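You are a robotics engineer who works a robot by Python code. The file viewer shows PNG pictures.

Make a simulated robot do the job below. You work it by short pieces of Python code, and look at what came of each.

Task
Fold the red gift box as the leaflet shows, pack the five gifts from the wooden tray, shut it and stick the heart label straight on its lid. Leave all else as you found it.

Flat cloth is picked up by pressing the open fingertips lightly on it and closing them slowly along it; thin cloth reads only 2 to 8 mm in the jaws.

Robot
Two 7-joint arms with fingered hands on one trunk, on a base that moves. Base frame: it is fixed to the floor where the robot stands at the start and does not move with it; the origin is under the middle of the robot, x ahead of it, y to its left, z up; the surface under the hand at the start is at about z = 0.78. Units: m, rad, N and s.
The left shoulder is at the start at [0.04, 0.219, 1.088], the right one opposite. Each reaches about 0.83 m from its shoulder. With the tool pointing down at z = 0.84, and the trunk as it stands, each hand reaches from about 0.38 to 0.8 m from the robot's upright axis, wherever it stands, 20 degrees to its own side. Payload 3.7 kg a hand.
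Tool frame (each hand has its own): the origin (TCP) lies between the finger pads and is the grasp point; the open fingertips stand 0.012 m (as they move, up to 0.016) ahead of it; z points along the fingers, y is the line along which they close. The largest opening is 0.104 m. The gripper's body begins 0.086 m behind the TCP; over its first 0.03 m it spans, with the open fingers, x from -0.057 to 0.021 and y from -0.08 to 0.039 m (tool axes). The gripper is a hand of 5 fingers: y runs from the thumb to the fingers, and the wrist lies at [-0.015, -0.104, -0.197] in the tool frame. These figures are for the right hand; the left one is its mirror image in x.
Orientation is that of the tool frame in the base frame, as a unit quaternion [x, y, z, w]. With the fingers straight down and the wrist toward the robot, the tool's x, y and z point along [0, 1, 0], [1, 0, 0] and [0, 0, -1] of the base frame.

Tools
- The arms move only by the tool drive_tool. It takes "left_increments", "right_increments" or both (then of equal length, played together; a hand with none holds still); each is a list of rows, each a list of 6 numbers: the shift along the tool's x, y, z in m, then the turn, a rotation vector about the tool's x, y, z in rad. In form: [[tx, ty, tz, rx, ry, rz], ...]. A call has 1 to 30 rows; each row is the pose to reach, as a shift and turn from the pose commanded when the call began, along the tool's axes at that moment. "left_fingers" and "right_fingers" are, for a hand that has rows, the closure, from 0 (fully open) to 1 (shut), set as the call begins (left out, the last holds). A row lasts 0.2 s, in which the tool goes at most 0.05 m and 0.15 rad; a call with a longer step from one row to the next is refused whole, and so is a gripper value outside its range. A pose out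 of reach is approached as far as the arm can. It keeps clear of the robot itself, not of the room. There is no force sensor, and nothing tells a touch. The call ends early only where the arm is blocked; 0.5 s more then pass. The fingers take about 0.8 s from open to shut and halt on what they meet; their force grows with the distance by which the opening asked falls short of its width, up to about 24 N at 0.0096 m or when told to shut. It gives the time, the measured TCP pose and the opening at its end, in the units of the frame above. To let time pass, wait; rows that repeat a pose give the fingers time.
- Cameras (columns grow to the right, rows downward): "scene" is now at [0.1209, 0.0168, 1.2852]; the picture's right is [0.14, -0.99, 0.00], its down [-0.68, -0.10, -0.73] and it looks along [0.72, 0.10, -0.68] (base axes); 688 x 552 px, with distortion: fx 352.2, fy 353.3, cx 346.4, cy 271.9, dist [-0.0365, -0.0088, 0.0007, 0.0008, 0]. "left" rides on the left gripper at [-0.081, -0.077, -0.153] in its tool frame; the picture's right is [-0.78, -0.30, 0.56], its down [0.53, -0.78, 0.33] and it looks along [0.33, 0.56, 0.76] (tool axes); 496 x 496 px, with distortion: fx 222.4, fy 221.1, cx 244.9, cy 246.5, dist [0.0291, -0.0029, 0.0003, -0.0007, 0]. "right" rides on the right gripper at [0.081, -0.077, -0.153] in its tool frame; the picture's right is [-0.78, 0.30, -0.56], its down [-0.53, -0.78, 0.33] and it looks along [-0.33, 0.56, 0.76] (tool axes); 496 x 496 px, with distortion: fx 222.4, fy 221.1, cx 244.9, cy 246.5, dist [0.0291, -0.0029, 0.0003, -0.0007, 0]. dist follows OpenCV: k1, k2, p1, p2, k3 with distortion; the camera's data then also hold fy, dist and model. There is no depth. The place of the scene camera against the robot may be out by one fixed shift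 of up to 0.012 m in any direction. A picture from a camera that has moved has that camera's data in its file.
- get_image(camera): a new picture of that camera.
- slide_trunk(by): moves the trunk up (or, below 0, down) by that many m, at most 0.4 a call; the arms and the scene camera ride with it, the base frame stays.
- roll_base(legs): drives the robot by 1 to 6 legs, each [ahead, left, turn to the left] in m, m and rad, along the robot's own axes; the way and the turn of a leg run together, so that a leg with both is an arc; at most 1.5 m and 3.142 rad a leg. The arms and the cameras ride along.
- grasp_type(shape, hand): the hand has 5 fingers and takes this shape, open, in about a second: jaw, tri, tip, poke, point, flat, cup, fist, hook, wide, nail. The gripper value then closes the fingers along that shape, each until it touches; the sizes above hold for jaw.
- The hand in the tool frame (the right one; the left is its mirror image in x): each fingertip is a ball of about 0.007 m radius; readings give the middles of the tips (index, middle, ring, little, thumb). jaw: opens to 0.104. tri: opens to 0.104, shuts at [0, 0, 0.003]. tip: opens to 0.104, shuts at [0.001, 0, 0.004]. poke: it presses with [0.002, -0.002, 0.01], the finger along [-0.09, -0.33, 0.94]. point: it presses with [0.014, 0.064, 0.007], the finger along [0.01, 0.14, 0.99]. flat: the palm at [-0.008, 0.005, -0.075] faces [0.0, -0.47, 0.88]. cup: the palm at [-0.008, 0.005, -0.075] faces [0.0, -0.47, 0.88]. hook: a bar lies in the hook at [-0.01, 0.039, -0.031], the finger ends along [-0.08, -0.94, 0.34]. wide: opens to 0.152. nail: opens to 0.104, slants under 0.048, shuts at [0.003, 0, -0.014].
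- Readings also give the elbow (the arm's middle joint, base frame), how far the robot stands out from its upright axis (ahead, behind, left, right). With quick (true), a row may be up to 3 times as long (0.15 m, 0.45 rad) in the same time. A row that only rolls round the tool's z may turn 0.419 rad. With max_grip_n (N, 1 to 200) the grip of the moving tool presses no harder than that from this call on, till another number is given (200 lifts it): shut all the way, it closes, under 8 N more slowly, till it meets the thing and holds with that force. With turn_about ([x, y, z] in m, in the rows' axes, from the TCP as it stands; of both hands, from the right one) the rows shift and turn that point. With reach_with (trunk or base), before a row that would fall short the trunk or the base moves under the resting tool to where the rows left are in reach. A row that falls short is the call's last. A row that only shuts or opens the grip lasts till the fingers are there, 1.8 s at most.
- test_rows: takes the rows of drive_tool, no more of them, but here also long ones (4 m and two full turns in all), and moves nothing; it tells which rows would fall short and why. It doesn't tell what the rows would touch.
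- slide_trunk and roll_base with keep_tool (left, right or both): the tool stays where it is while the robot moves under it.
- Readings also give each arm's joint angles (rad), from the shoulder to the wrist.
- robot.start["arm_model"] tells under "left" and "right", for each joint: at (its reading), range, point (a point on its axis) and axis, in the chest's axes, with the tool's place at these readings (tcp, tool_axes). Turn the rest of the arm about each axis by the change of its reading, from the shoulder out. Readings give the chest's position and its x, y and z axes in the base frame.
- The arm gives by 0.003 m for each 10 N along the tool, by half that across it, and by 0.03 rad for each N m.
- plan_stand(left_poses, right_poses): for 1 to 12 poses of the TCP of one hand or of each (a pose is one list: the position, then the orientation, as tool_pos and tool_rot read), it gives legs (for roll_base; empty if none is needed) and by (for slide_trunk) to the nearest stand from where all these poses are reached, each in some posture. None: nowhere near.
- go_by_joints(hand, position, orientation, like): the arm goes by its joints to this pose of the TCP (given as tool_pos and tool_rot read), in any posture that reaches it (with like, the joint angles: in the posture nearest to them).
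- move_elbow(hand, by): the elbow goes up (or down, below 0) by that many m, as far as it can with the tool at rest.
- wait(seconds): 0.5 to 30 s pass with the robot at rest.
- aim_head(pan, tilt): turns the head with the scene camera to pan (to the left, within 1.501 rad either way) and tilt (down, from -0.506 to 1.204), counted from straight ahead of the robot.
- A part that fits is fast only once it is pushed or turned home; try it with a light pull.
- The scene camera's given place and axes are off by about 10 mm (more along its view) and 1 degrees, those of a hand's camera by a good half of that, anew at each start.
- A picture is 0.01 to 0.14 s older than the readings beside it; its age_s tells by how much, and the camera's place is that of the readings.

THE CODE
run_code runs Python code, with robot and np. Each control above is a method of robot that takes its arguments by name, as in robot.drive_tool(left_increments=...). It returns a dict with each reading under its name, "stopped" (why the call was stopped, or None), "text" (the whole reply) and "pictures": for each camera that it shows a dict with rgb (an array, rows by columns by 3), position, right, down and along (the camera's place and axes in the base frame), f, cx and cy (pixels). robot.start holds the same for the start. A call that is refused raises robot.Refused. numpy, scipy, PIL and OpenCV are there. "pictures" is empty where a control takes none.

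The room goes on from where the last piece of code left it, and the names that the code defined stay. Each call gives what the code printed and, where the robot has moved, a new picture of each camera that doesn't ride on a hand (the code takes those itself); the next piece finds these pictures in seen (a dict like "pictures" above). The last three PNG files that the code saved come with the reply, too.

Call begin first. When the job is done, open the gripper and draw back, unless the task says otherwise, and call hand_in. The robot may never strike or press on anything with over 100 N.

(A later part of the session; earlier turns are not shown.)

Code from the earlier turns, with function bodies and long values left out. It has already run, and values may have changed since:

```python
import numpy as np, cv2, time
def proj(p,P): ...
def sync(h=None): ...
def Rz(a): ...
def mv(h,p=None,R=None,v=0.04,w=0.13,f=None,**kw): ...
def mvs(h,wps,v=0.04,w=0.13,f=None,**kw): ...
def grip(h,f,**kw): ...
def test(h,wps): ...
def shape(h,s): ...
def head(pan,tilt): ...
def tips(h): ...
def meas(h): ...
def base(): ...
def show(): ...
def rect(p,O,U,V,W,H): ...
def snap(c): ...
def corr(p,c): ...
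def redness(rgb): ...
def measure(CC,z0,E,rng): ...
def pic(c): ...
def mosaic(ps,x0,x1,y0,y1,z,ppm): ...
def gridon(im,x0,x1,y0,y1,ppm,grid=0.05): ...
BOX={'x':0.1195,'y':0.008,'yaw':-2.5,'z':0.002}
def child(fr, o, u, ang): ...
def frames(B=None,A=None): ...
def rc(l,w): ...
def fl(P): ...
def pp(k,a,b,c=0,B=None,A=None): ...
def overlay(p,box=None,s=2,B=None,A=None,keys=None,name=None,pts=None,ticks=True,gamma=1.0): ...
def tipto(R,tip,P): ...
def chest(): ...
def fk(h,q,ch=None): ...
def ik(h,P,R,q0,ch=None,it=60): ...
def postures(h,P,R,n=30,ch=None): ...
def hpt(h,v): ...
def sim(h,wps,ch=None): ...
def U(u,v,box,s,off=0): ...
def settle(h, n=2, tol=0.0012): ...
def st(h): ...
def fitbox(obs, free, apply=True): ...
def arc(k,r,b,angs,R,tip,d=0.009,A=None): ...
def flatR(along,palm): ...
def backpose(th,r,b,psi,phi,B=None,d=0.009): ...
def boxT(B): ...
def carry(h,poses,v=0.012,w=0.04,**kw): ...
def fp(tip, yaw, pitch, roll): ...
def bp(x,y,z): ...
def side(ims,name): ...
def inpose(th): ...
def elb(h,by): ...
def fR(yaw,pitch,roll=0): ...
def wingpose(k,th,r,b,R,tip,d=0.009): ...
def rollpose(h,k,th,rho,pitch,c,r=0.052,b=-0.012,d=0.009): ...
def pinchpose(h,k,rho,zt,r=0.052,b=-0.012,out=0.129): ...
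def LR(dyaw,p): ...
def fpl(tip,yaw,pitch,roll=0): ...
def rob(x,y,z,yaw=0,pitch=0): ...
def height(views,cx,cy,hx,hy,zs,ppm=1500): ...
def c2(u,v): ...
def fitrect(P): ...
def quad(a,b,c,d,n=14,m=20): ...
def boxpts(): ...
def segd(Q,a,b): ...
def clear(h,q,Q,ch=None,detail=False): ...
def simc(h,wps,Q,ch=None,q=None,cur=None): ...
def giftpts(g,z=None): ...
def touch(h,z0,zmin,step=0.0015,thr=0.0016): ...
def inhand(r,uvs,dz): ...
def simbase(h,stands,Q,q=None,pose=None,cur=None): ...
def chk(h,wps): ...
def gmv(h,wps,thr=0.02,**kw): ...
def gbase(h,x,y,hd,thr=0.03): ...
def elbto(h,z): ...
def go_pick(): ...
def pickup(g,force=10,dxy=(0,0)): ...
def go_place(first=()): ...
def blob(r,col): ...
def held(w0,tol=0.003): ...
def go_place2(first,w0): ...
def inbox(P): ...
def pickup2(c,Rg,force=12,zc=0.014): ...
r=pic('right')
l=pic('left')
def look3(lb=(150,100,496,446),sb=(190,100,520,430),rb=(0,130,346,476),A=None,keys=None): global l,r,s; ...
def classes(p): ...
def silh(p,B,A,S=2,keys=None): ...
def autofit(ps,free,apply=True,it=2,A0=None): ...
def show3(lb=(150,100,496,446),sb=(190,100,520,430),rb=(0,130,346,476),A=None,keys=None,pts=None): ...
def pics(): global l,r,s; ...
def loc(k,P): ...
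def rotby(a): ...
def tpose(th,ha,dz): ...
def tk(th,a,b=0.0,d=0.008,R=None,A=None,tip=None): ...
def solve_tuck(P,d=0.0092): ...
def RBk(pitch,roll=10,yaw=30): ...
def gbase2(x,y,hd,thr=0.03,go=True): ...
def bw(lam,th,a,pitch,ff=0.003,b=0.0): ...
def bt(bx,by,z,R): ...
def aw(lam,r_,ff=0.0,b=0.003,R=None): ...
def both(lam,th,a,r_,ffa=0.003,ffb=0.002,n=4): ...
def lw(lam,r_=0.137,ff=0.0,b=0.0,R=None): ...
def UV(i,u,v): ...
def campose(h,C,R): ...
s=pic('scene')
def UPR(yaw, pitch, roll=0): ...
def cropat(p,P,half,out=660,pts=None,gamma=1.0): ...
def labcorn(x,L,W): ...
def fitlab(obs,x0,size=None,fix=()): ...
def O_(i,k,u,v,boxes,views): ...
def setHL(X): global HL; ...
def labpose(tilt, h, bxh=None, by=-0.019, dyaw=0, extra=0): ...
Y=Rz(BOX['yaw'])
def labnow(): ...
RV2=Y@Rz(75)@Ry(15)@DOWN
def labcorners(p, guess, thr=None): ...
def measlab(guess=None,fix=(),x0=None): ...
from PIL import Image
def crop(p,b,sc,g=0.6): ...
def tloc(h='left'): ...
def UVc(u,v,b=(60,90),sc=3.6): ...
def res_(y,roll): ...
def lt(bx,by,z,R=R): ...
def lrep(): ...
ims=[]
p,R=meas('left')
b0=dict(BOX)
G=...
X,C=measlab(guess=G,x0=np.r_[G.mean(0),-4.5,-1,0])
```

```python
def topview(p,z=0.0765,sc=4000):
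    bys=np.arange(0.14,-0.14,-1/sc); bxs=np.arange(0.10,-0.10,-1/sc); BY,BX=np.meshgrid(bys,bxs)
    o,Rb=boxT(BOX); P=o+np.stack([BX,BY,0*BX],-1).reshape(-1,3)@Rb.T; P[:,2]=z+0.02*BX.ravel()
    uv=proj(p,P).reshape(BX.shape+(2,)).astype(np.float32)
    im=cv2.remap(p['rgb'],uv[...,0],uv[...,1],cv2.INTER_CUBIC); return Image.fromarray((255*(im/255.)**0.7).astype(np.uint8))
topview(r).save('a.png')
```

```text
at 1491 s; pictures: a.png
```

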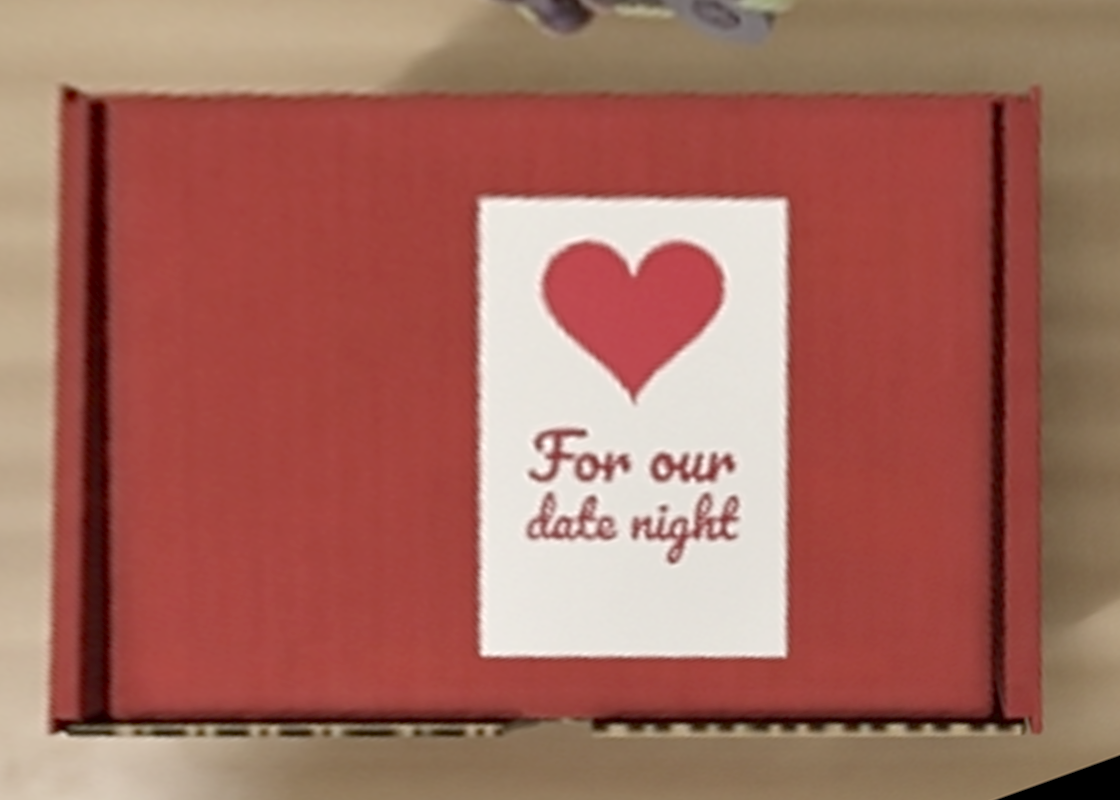

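```python
Y=Rz(BOX['yaw'])
def zc(bx): return 0.077+0.032*(bx+0.007)+0.0085
def press(bx,by,dep=0.0045,hold=0.6):
    z=zc(bx)
    mv('right',*bt(bx,by,z+0.010,RV2),v=0.015); settle('right',n=1)
    mv('right',*bt(bx,by,z-dep,RV2),v=0.004); robot.wait(seconds=hold)
    t=inbox(tips('right')[0])+[0,0,0.002]; print('  press',bx,by,'tip',t.round(4),'rel contact mm',round((t[2]-z)*1000,1),'above cmd mm',round((t[2]-z+dep)*1000,1))
    pics()
    mv('right',*bt(bx,by,z+0.010,RV2),v=0.006)
print(test('right',[bt(0.04,-0.0185,0.11,RV2),bt(-0.007,-0.0185,0.08,RV2),bt(-0.052,0.007,0.08,RV2),bt(-0.052,-0.044,0.08,RV2),bt(0.038,0.007,0.08,RV2)]))
mv('right',*bt(0.03,-0.0185,0.11,RV2),v=0.02)
press(-0.007,-0.0185)
side([crop(l,(200,200,420,400),3.0),crop(r,(0,60,330,400),1.8),crop(s,(280,220,440,380),3.8)],'b.png')
```

```text
every row is in reach
right fingertips at the last pose, as now bent (base frame): [[0.724, -0.378, 0.857], [0.748, -0.428, 0.931], [0.764, -0.43, 0.936], [0.776, -0.429, 0.94], [0.72, -0.4, 0.891]]
right at [ 0.1579 -0.2865  0.1225] err mm [-1.2  0.5 -3.8] rot err deg [-0.4  0.5  0.1] w 0.0002
right at [ 0.1215 -0.2838  0.1101] err mm [-0.8  0.7 -1.7] rot err deg [-0.2  0.4  0.1] w 0.0002
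right at [ 0.1235 -0.2832  0.1002] err mm [1.2 1.2 2.9] rot err deg [ 0.4 -0.2  0.2] w 0.0959
  press -0.007 -0.0185 tip [-0.0068 -0.0194  0.0843] rel contact mm -1.2 above cmd mm 3.3
right at [ 0.1229 -0.2852  0.1115] err mm [ 0.6 -0.8 -0.3] rot err deg [-0.3 -0.1  0.1] w 0.0959
at 1497 s; pictures: scene, b.png
```

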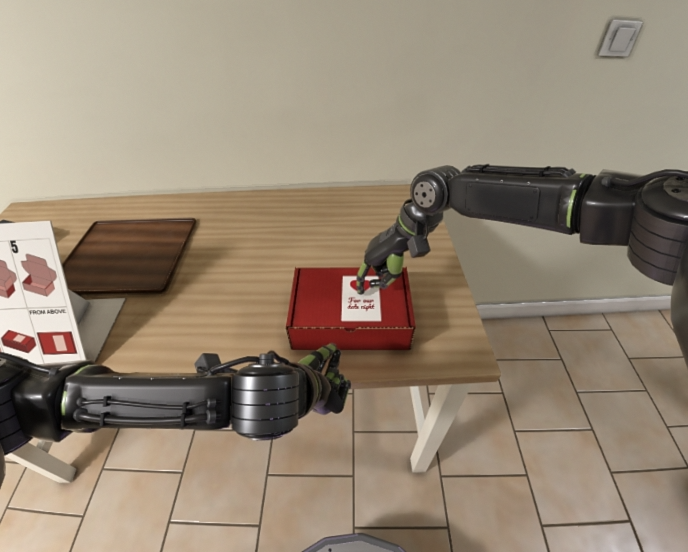

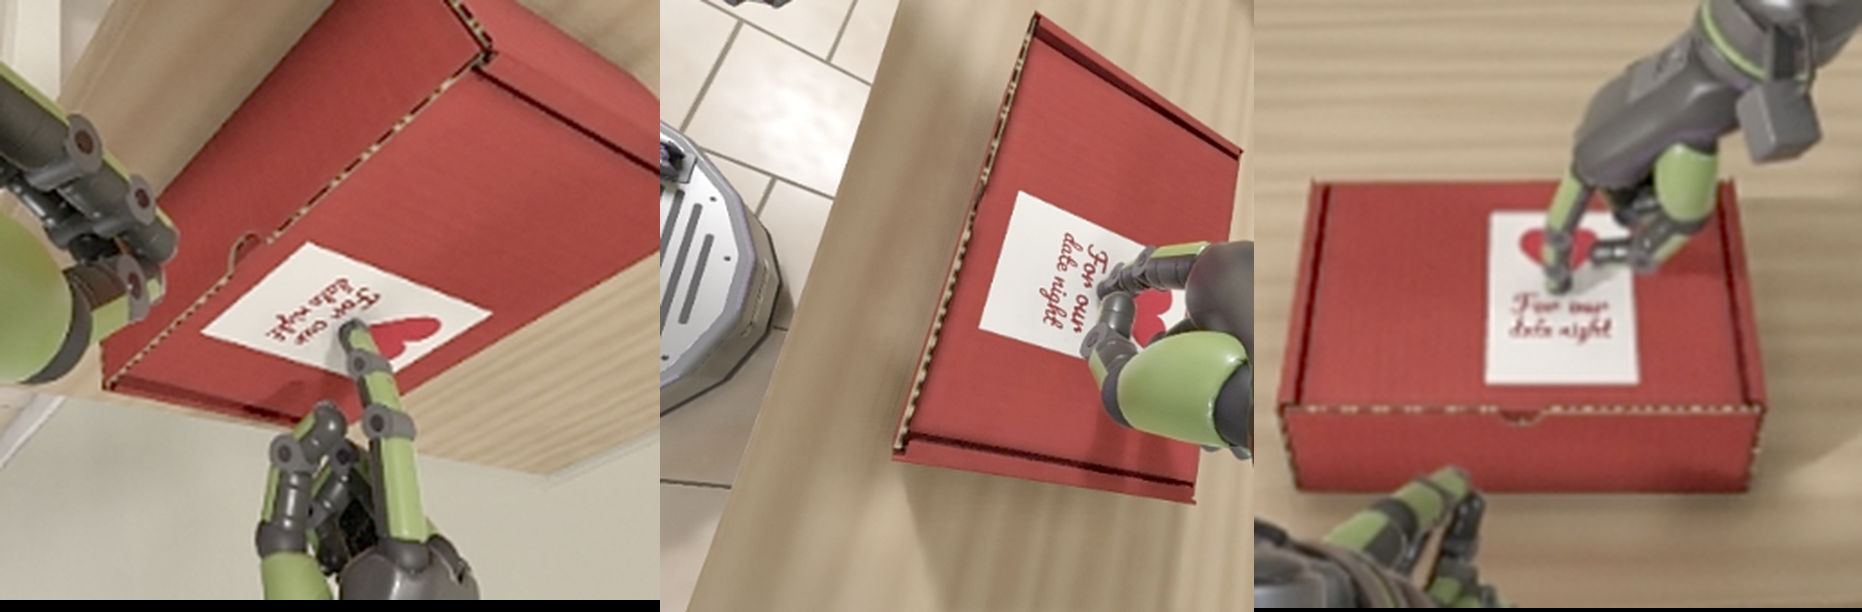

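```python
for bx,by in [(0.038,0.007),(0.038,-0.044),(-0.007,-0.044),(-0.007,0.007),(0.016,-0.0185),(-0.030,-0.0185),(-0.052,0.007),(-0.052,-0.044),(-0.052,-0.0185)]:
    press(bx,by,dep=0.005)
side([crop(l,(200,200,420,400),3.0),crop(r,(0,60,330,400),1.8),crop(s,(280,220,440,380),3.8)],'b.png')
```

```text
right at [ 0.1686 -0.2616  0.1124] err mm [-0.3  0.5 -0.9] rot err deg [-0.3  0.3  0.1] w 0.0959
right at [ 0.171  -0.2625  0.0997] err mm [ 2.1 -0.4  1.4] rot err deg [ 1.  -0.5 -0.1] w 0.0959
  press 0.038 0.007 tip [0.0394 0.0063 0.0847] rel contact mm -2.2 above cmd mm 2.8
right at [ 0.1694 -0.2621  0.1139] err mm [ 0.5 -0.   0.6] rot err deg [ 0.2 -0.4  0.1] w 0.0
right at [ 0.1664 -0.3138  0.112 ] err mm [ 1.  -0.9 -1.3] rot err deg [ 0.2 -0.4  0.1] w 0.0
right at [ 0.1659 -0.3137  0.1012] err mm [ 0.5 -0.7  2.9] rot err deg [ 0.2 -0.   0. ] w 0.0
  press 0.038 -0.044 tip [ 0.0376 -0.0461  0.0846] rel contact mm -2.3 above cmd mm 2.7
right at [ 0.1648 -0.3135  0.115 ] err mm [-0.6 -0.5  1.7] rot err deg [-0.3  0.2  0. ] w 0.0961
right at [ 0.1191 -0.3091  0.1128] err mm [-1.4  0.8  1. ] rot err deg [-0.3  0.2  0. ] w 0.0961
right at [ 0.1219 -0.3093  0.0999] err mm [1.4 0.5 3.1] rot err deg [0.6 0.  0.1] w 0.0961
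  press -0.007 -0.044 tip [-0.0047 -0.0442  0.0844] rel contact mm -1.1 above cmd mm 3.9
right at [ 0.1207 -0.3105  0.1139] err mm [ 0.2 -0.6  2.1] rot err deg [0.1 0.2 0.1] w 0.0
right at [ 0.1233 -0.2582  0.1114] err mm [-0.7  0.7 -0.4] rot err deg [ 0.2  0.2 -0. ] w 0.0
right at [ 0.1245 -0.2604  0.1012] err mm [ 0.5 -1.4  4.4] rot err deg [0.8 0.  0.1] w 0.0961
  press -0.007 0.007 tip [-0.0075  0.0041  0.0862] rel contact mm 0.7 above cmd mm 5.7
right at [ 0.1247 -0.26    0.1123] err mm [ 0.7 -1.   0.5] rot err deg [0.3 0.2 0.1] w 0.0001
right at [ 0.1457 -0.287   0.1145] err mm [ 0.5 -0.9  1.9] rot err deg [0.3 0.1 0. ] w 0.096
right at [ 0.1462 -0.2843  0.102 ] err mm [1.  1.7 4.4] rot err deg [ 0.5 -0.6  0.1] w 0.096
  press 0.016 -0.0185 tip [ 0.0167 -0.018   0.0864] rel contact mm 0.2 above cmd mm 5.2
right at [ 0.1446 -0.2864  0.1102] err mm [-0.6 -0.4 -2.4] rot err deg [-0.1 -0.1  0.2] w 0.0
right at [ 0.0994 -0.282   0.11  ] err mm [ 0.1  0.8 -1.1] rot err deg [-0.3 -0.3  0.1] w 0.0
right at [ 0.1002 -0.2831  0.0991] err mm [ 0.9 -0.2  3. ] rot err deg [ 1.1  0.2 -0. ] w 0.0959
  press -0.03 -0.0185 tip [-0.0287 -0.0197  0.0843] rel contact mm -0.4 above cmd mm 4.6
right at [ 0.0994 -0.2825  0.1106] err mm [ 0.1  0.3 -0.5] rot err deg [ 0.2  0.2 -0.2] w 0.0001
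right at [ 0.0793 -0.2563  0.1109] err mm [ 0.2 -0.4  0.5] rot err deg [ 0.1  0.1 -0.2] w 0.0001
right at [ 0.0798 -0.2568  0.0984] err mm [ 0.7 -0.9  3. ] rot err deg [ 0.9 -0.  -0. ] w 0.096
  press -0.052 0.007 tip [-0.0512  0.0064  0.0825] rel contact mm -1.5 above cmd mm 3.5
right at [ 0.0794 -0.2541  0.1102] err mm [ 0.3  1.8 -0.2] rot err deg [ 0.3  0.2 -0.2] w 0.096
right at [ 0.0759 -0.3066  0.1092] err mm [ 0.3  0.2 -1.2] rot err deg [ 0.3  0.2 -0.2] w 0.096
right at [ 0.0743 -0.3063  0.0984] err mm [-1.3  0.5  3. ] rot err deg [ 0.4 -0.1  0.2] w 0.096
  press -0.052 -0.044 tip [-0.0543 -0.0439  0.0833] rel contact mm -0.8 above cmd mm 4.2
right at [ 0.0754 -0.3067  0.1105] err mm [-0.2  0.1  0.1] rot err deg [-0.1  0.3 -0.1] w 0.0003
right at [ 0.0768 -0.2807  0.1121] err mm [-0.5  0.6  1.7] rot err deg [-0.2  0.3  0. ] w 0.0003
right at [ 0.0785 -0.2804  0.0966] err mm [1.2 1.  1.2] rot err deg [ 0.9 -0.4 -0.1] w 0.0958
  press -0.052 -0.0185 tip [-0.051  -0.0168  0.0828] rel contact mm -1.3 above cmd mm 3.7
right at [ 0.077 -0.282  0.11 ] err mm [-0.4 -0.7 -0.4] rot err deg [ 0.1 -0.2 -0.1] w 0.0
at 1536 s; pictures: scene, b.png
```

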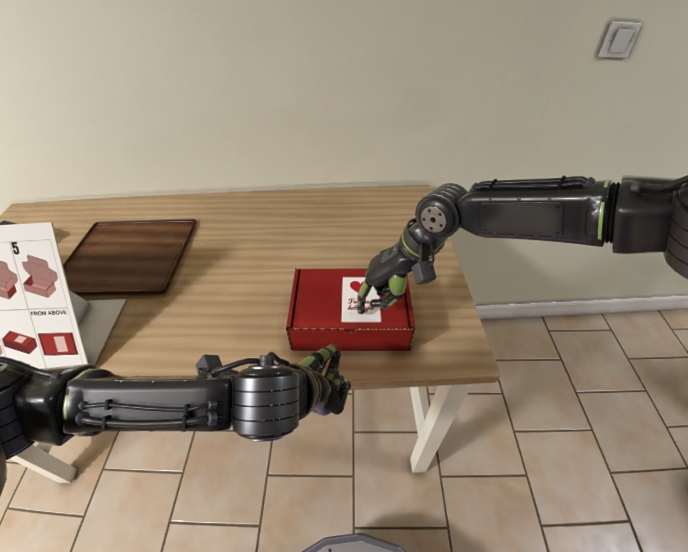

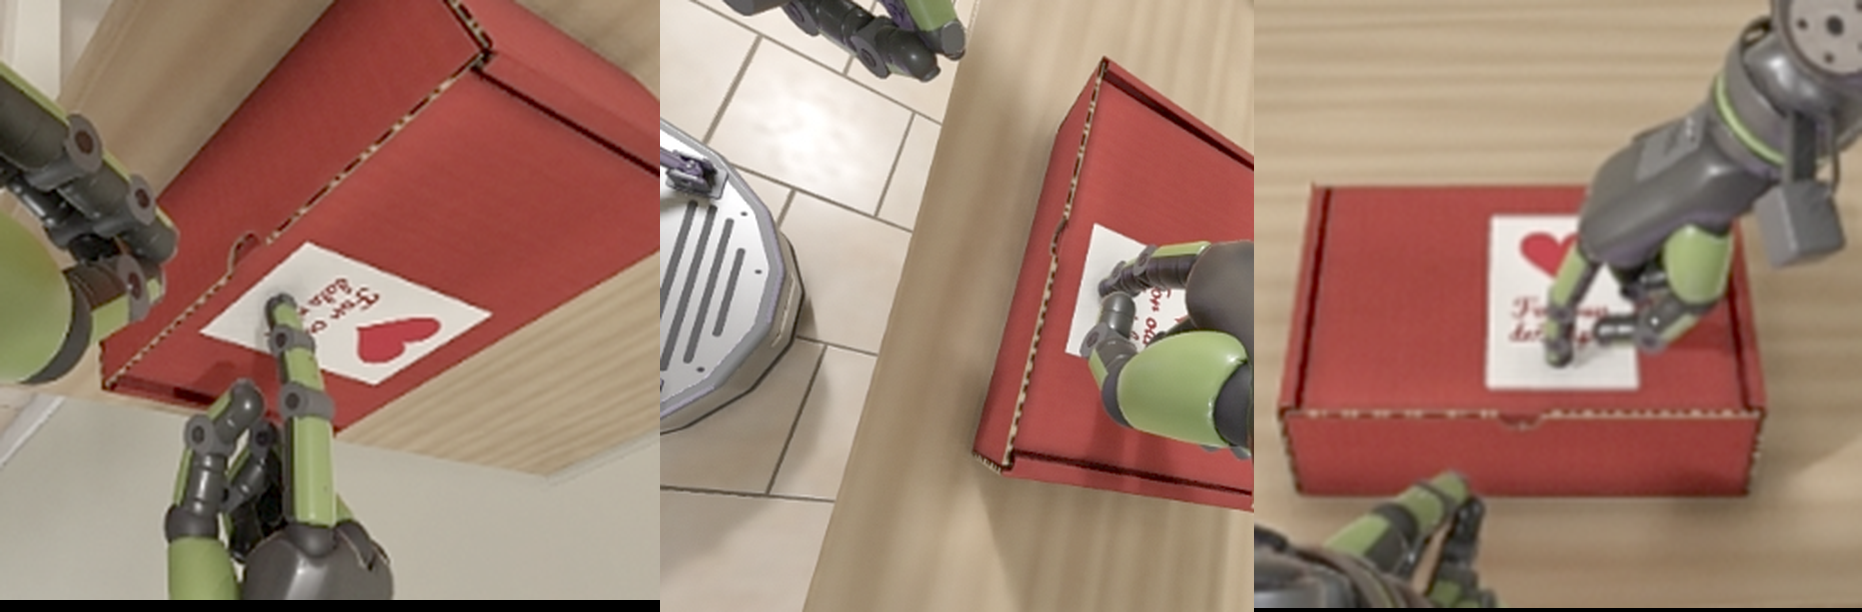

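```python
mvs('right',[bt(-0.045,-0.02,0.125,RV2),bt(0.085,-0.025,0.145,RV2)],v=0.02)
robot.wait(seconds=3.0); pics()
X,C=measlab(guess=C,x0=X)
topview(r).save('a.png')
side([crop(l,(200,180,440,400),3.0),crop(s,(280,240,440,380),4.7)],'b.png')
```

```text
right at [ 0.2141 -0.2971  0.16  ] err mm [ 0.5  0.1 -1.3] rot err deg [ 0.  -0.1 -0.1] w 0.0
label [ 0.1296 -0.2236  0.0788 -4.3091 -2.1913  0.7915] [0.1143 0.0759] rms 0.11 0.2
corners in box frame {'nt': [-0.0643, -0.0573, 0.0761], 'ft': [-0.0638, 0.0186, 0.0771], 'fh': [0.0504, 0.0179, 0.0815], 'nh': [0.05, -0.058, 0.0804]} dyaw -0.36
at 1542 s; pictures: scene, a.png, b.png
```

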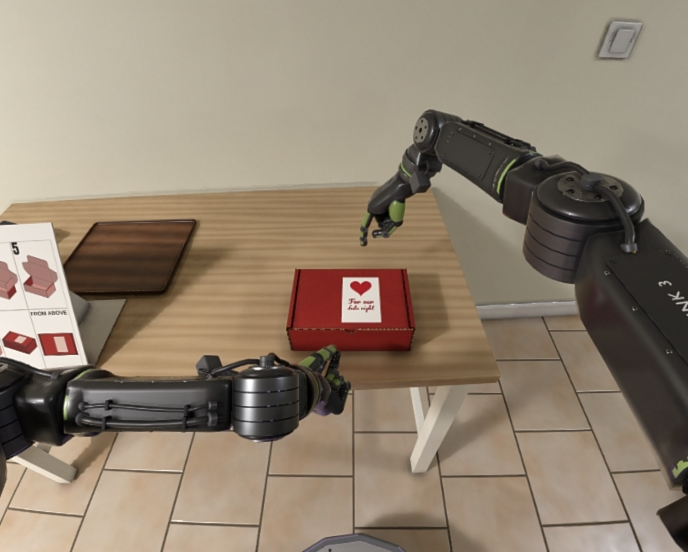

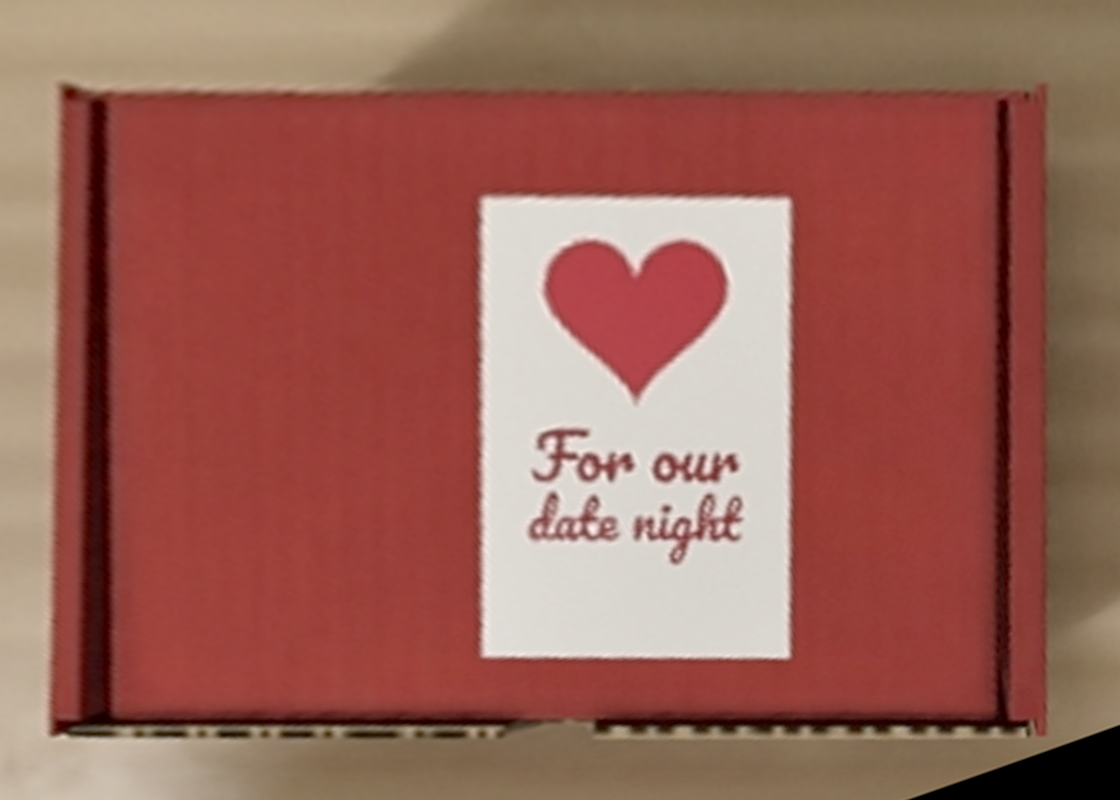

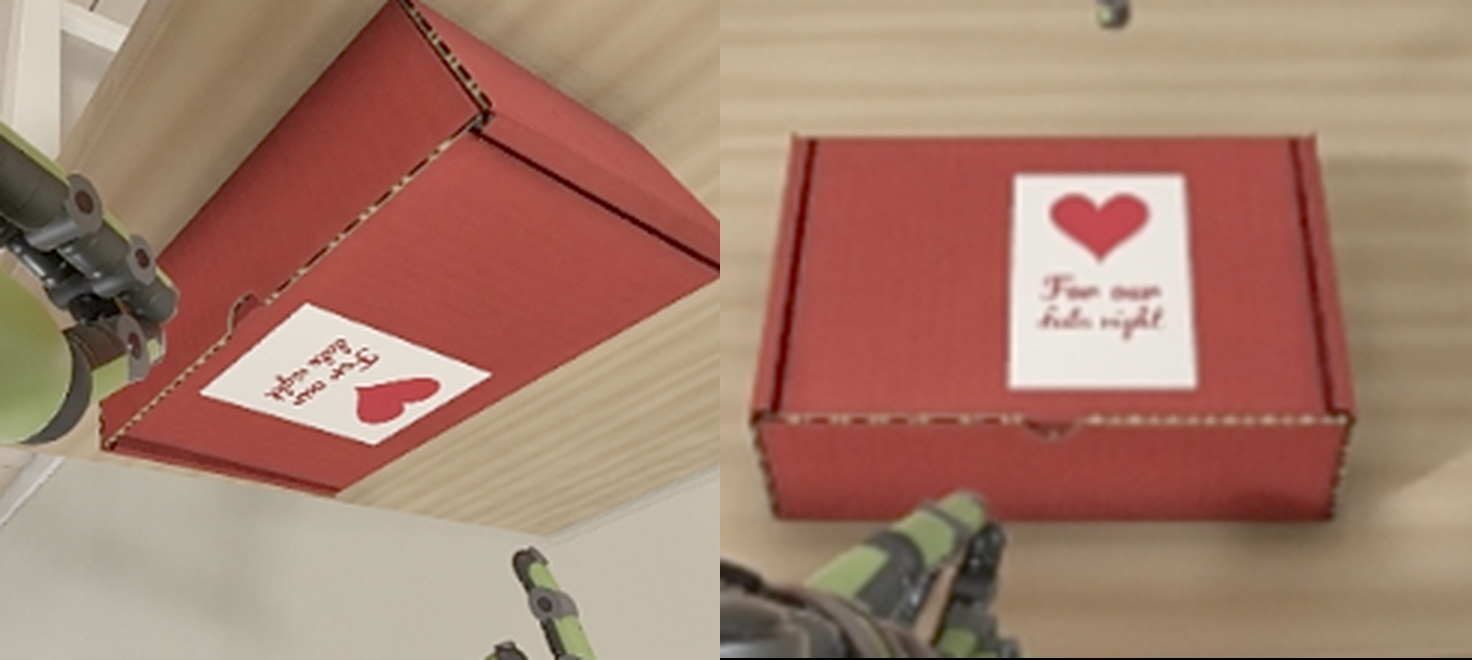

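```python
show()
sync('left'); sync('right')
pl,Rl=meas('left'); pr,Rr=meas('right')
wl=[(pl+np.array([-0.01,0.0,0.05]),Rl),(pl+np.array([-0.03,0.04,0.11]),Rl)]
wr=[(pr+np.array([-0.04,-0.04,0.03]),Rr),(pr+np.array([-0.16,-0.15,0.07]),Rr)]
print(test('left',wl)); print(test('right',wr))
try:
    print(simc('left',wl)); print(simc('right',wr))
except Exception as e: print('simc',e)
```

```text
left [-0.0227 -0.1605  0.1249] J [1.031, 0.496, -1.611, 2.161, 0.426, -1.311, -1.864] elb [-0.1786  0.1962  0.2869] tri 0.0
right [ 0.2141 -0.2971  0.16  ] J [1.511, 0.197, -1.731, 0.438, 2.03, -1.225, -1.021] elb [-0.0774 -0.4142  0.4147] point 0.0
base [-0.4432 -0.1672  2.7464] chest [-0.4404 -0.1702  0.4358]
every row is in reach
left fingertips at the last pose, as now bent (base frame): [[0.487, -0.371, 1.009], [0.485, -0.389, 1.01], [0.421, -0.397, 1.038], [0.415, -0.408, 1.042], [0.486, -0.379, 1.018]]
every row is in reach
right fingertips at the last pose, as now bent (base frame): [[0.681, -0.592, 0.994], [0.704, -0.644, 1.068], [0.72, -0.645, 1.074], [0.732, -0.644, 1.078], [0.677, -0.615, 1.028]]
simc simc() missing 1 required positional argument: 'Q'
at 1542 s; pictures: scene
```

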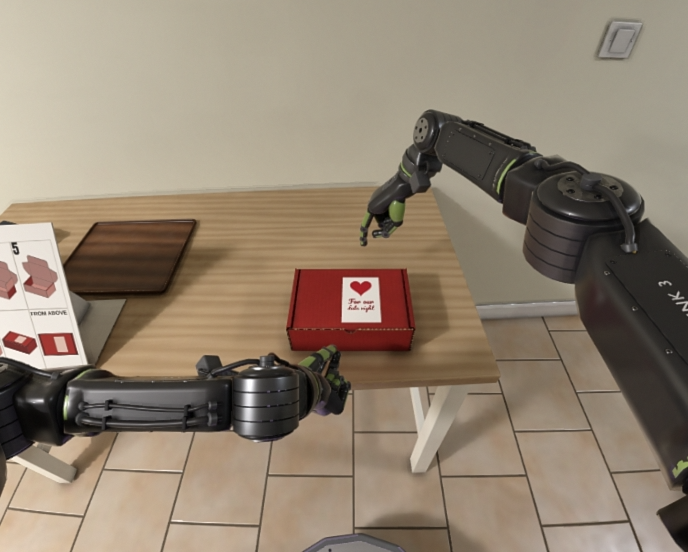

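```python
mvs('right',wr,v=0.025); mvs('left',wl,v=0.025)
shape('right','jaw'); shape('left','jaw')
grip('right',0.0); grip('left',0.0)
show()
head(0.55,0.7); s1=pic('scene')
head(0.0,0.8); robot.wait(seconds=5); s2=pic('scene')
side([Image.fromarray(s1['rgb']).resize((963,773),Image.LANCZOS),Image.fromarray(s2['rgb']).resize((963,773),Image.LANCZOS)],'a.png')
Image.fromarray(robot.start['pictures']['scene']['rgb']).save('b.png')
```

```text
right at [ 0.0531 -0.4497  0.2302] err mm [-1.  -2.5  0.2] rot err deg [ 0.1 -0.   0. ] w 0.0
left at [-0.0526 -0.119   0.2354] err mm [0.1 1.5 0.5] rot err deg [ 0.   0.1 -0.1] w 0.0
right at [ 0.0524 -0.4504  0.2305] err mm [-1.7 -3.2  0.5] rot err deg [ 0.1 -0.   0. ] w 0.0957
left at [-0.0528 -0.1194  0.2351] err mm [-0.2  1.1  0.2] rot err deg [ 0.   0.1 -0.1] w 0.1026
left [-0.0528 -0.1194  0.2351] J [1.232, 0.623, -1.421, 2.466, 0.757, -1.517, -1.843] elb [-0.1667  0.2326  0.3459] jaw 0.1026
right [ 0.0524 -0.4504  0.2305] J [1.838, 1.045, -1.881, 1.592, 1.95, -1.187, -0.719] elb [-0.2119 -0.6424  0.4697] jaw 0.0957
base [-0.4432 -0.1672  2.7464] chest [-0.4418 -0.1705  0.4308]
at 1557 s; pictures: scene, a.png, b.png
```

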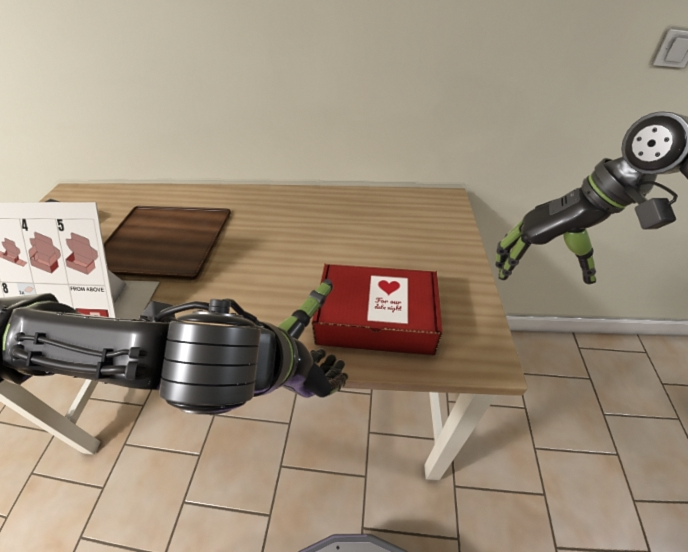

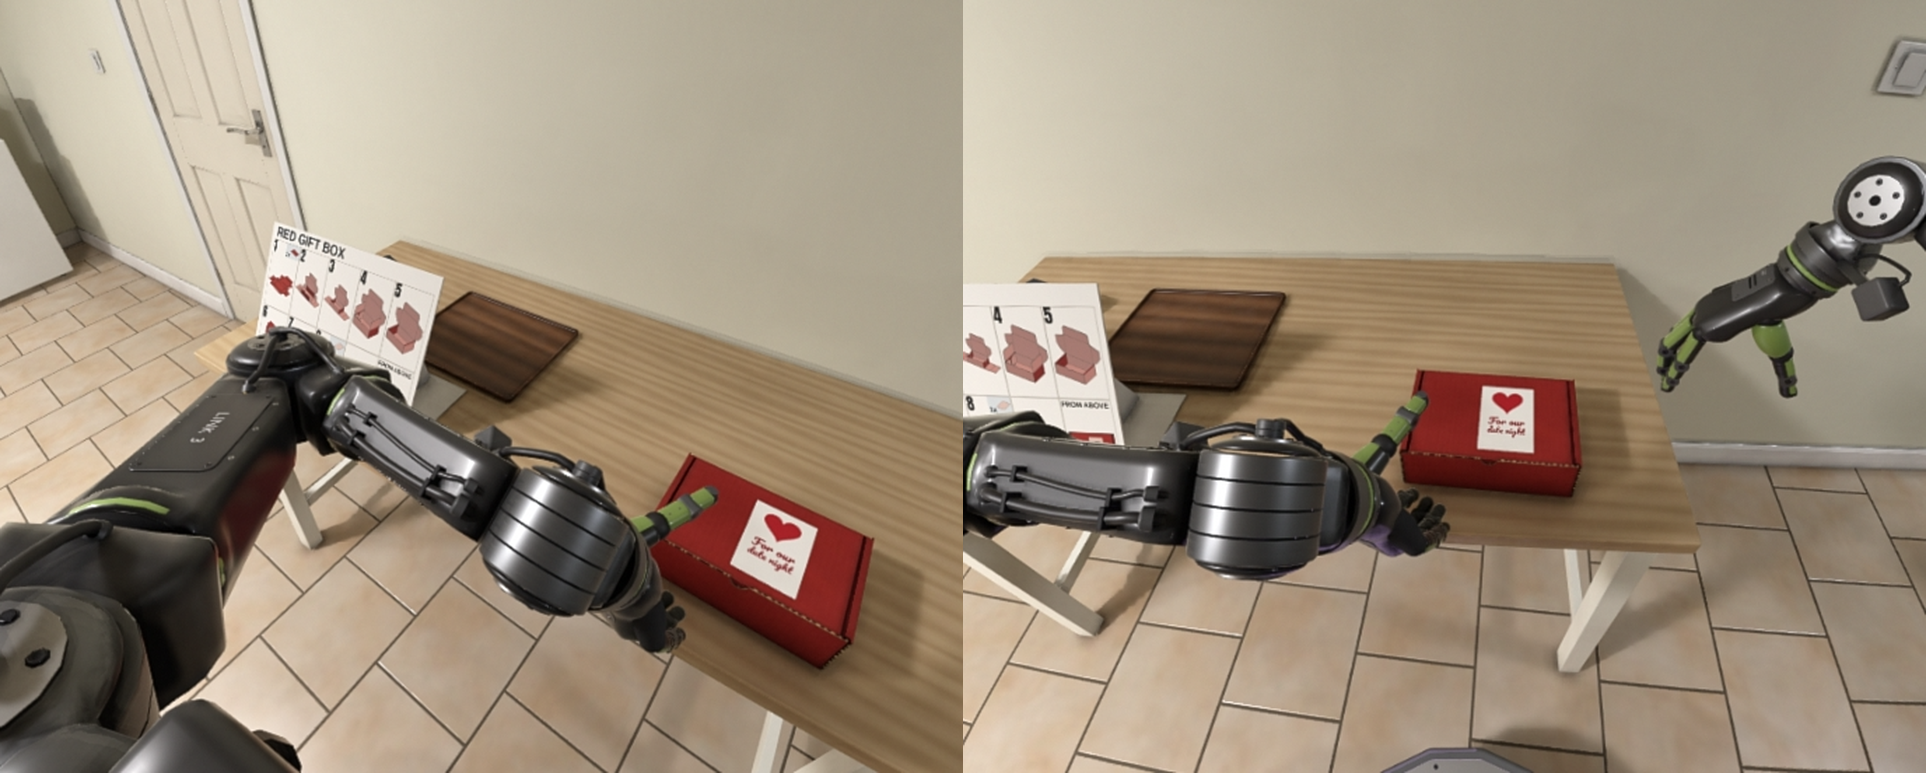

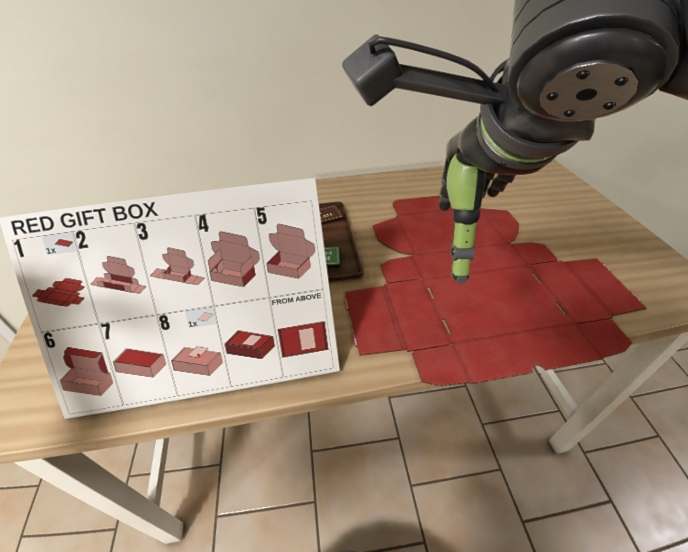

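Request:
hand_in()

```text
Handed in.
```

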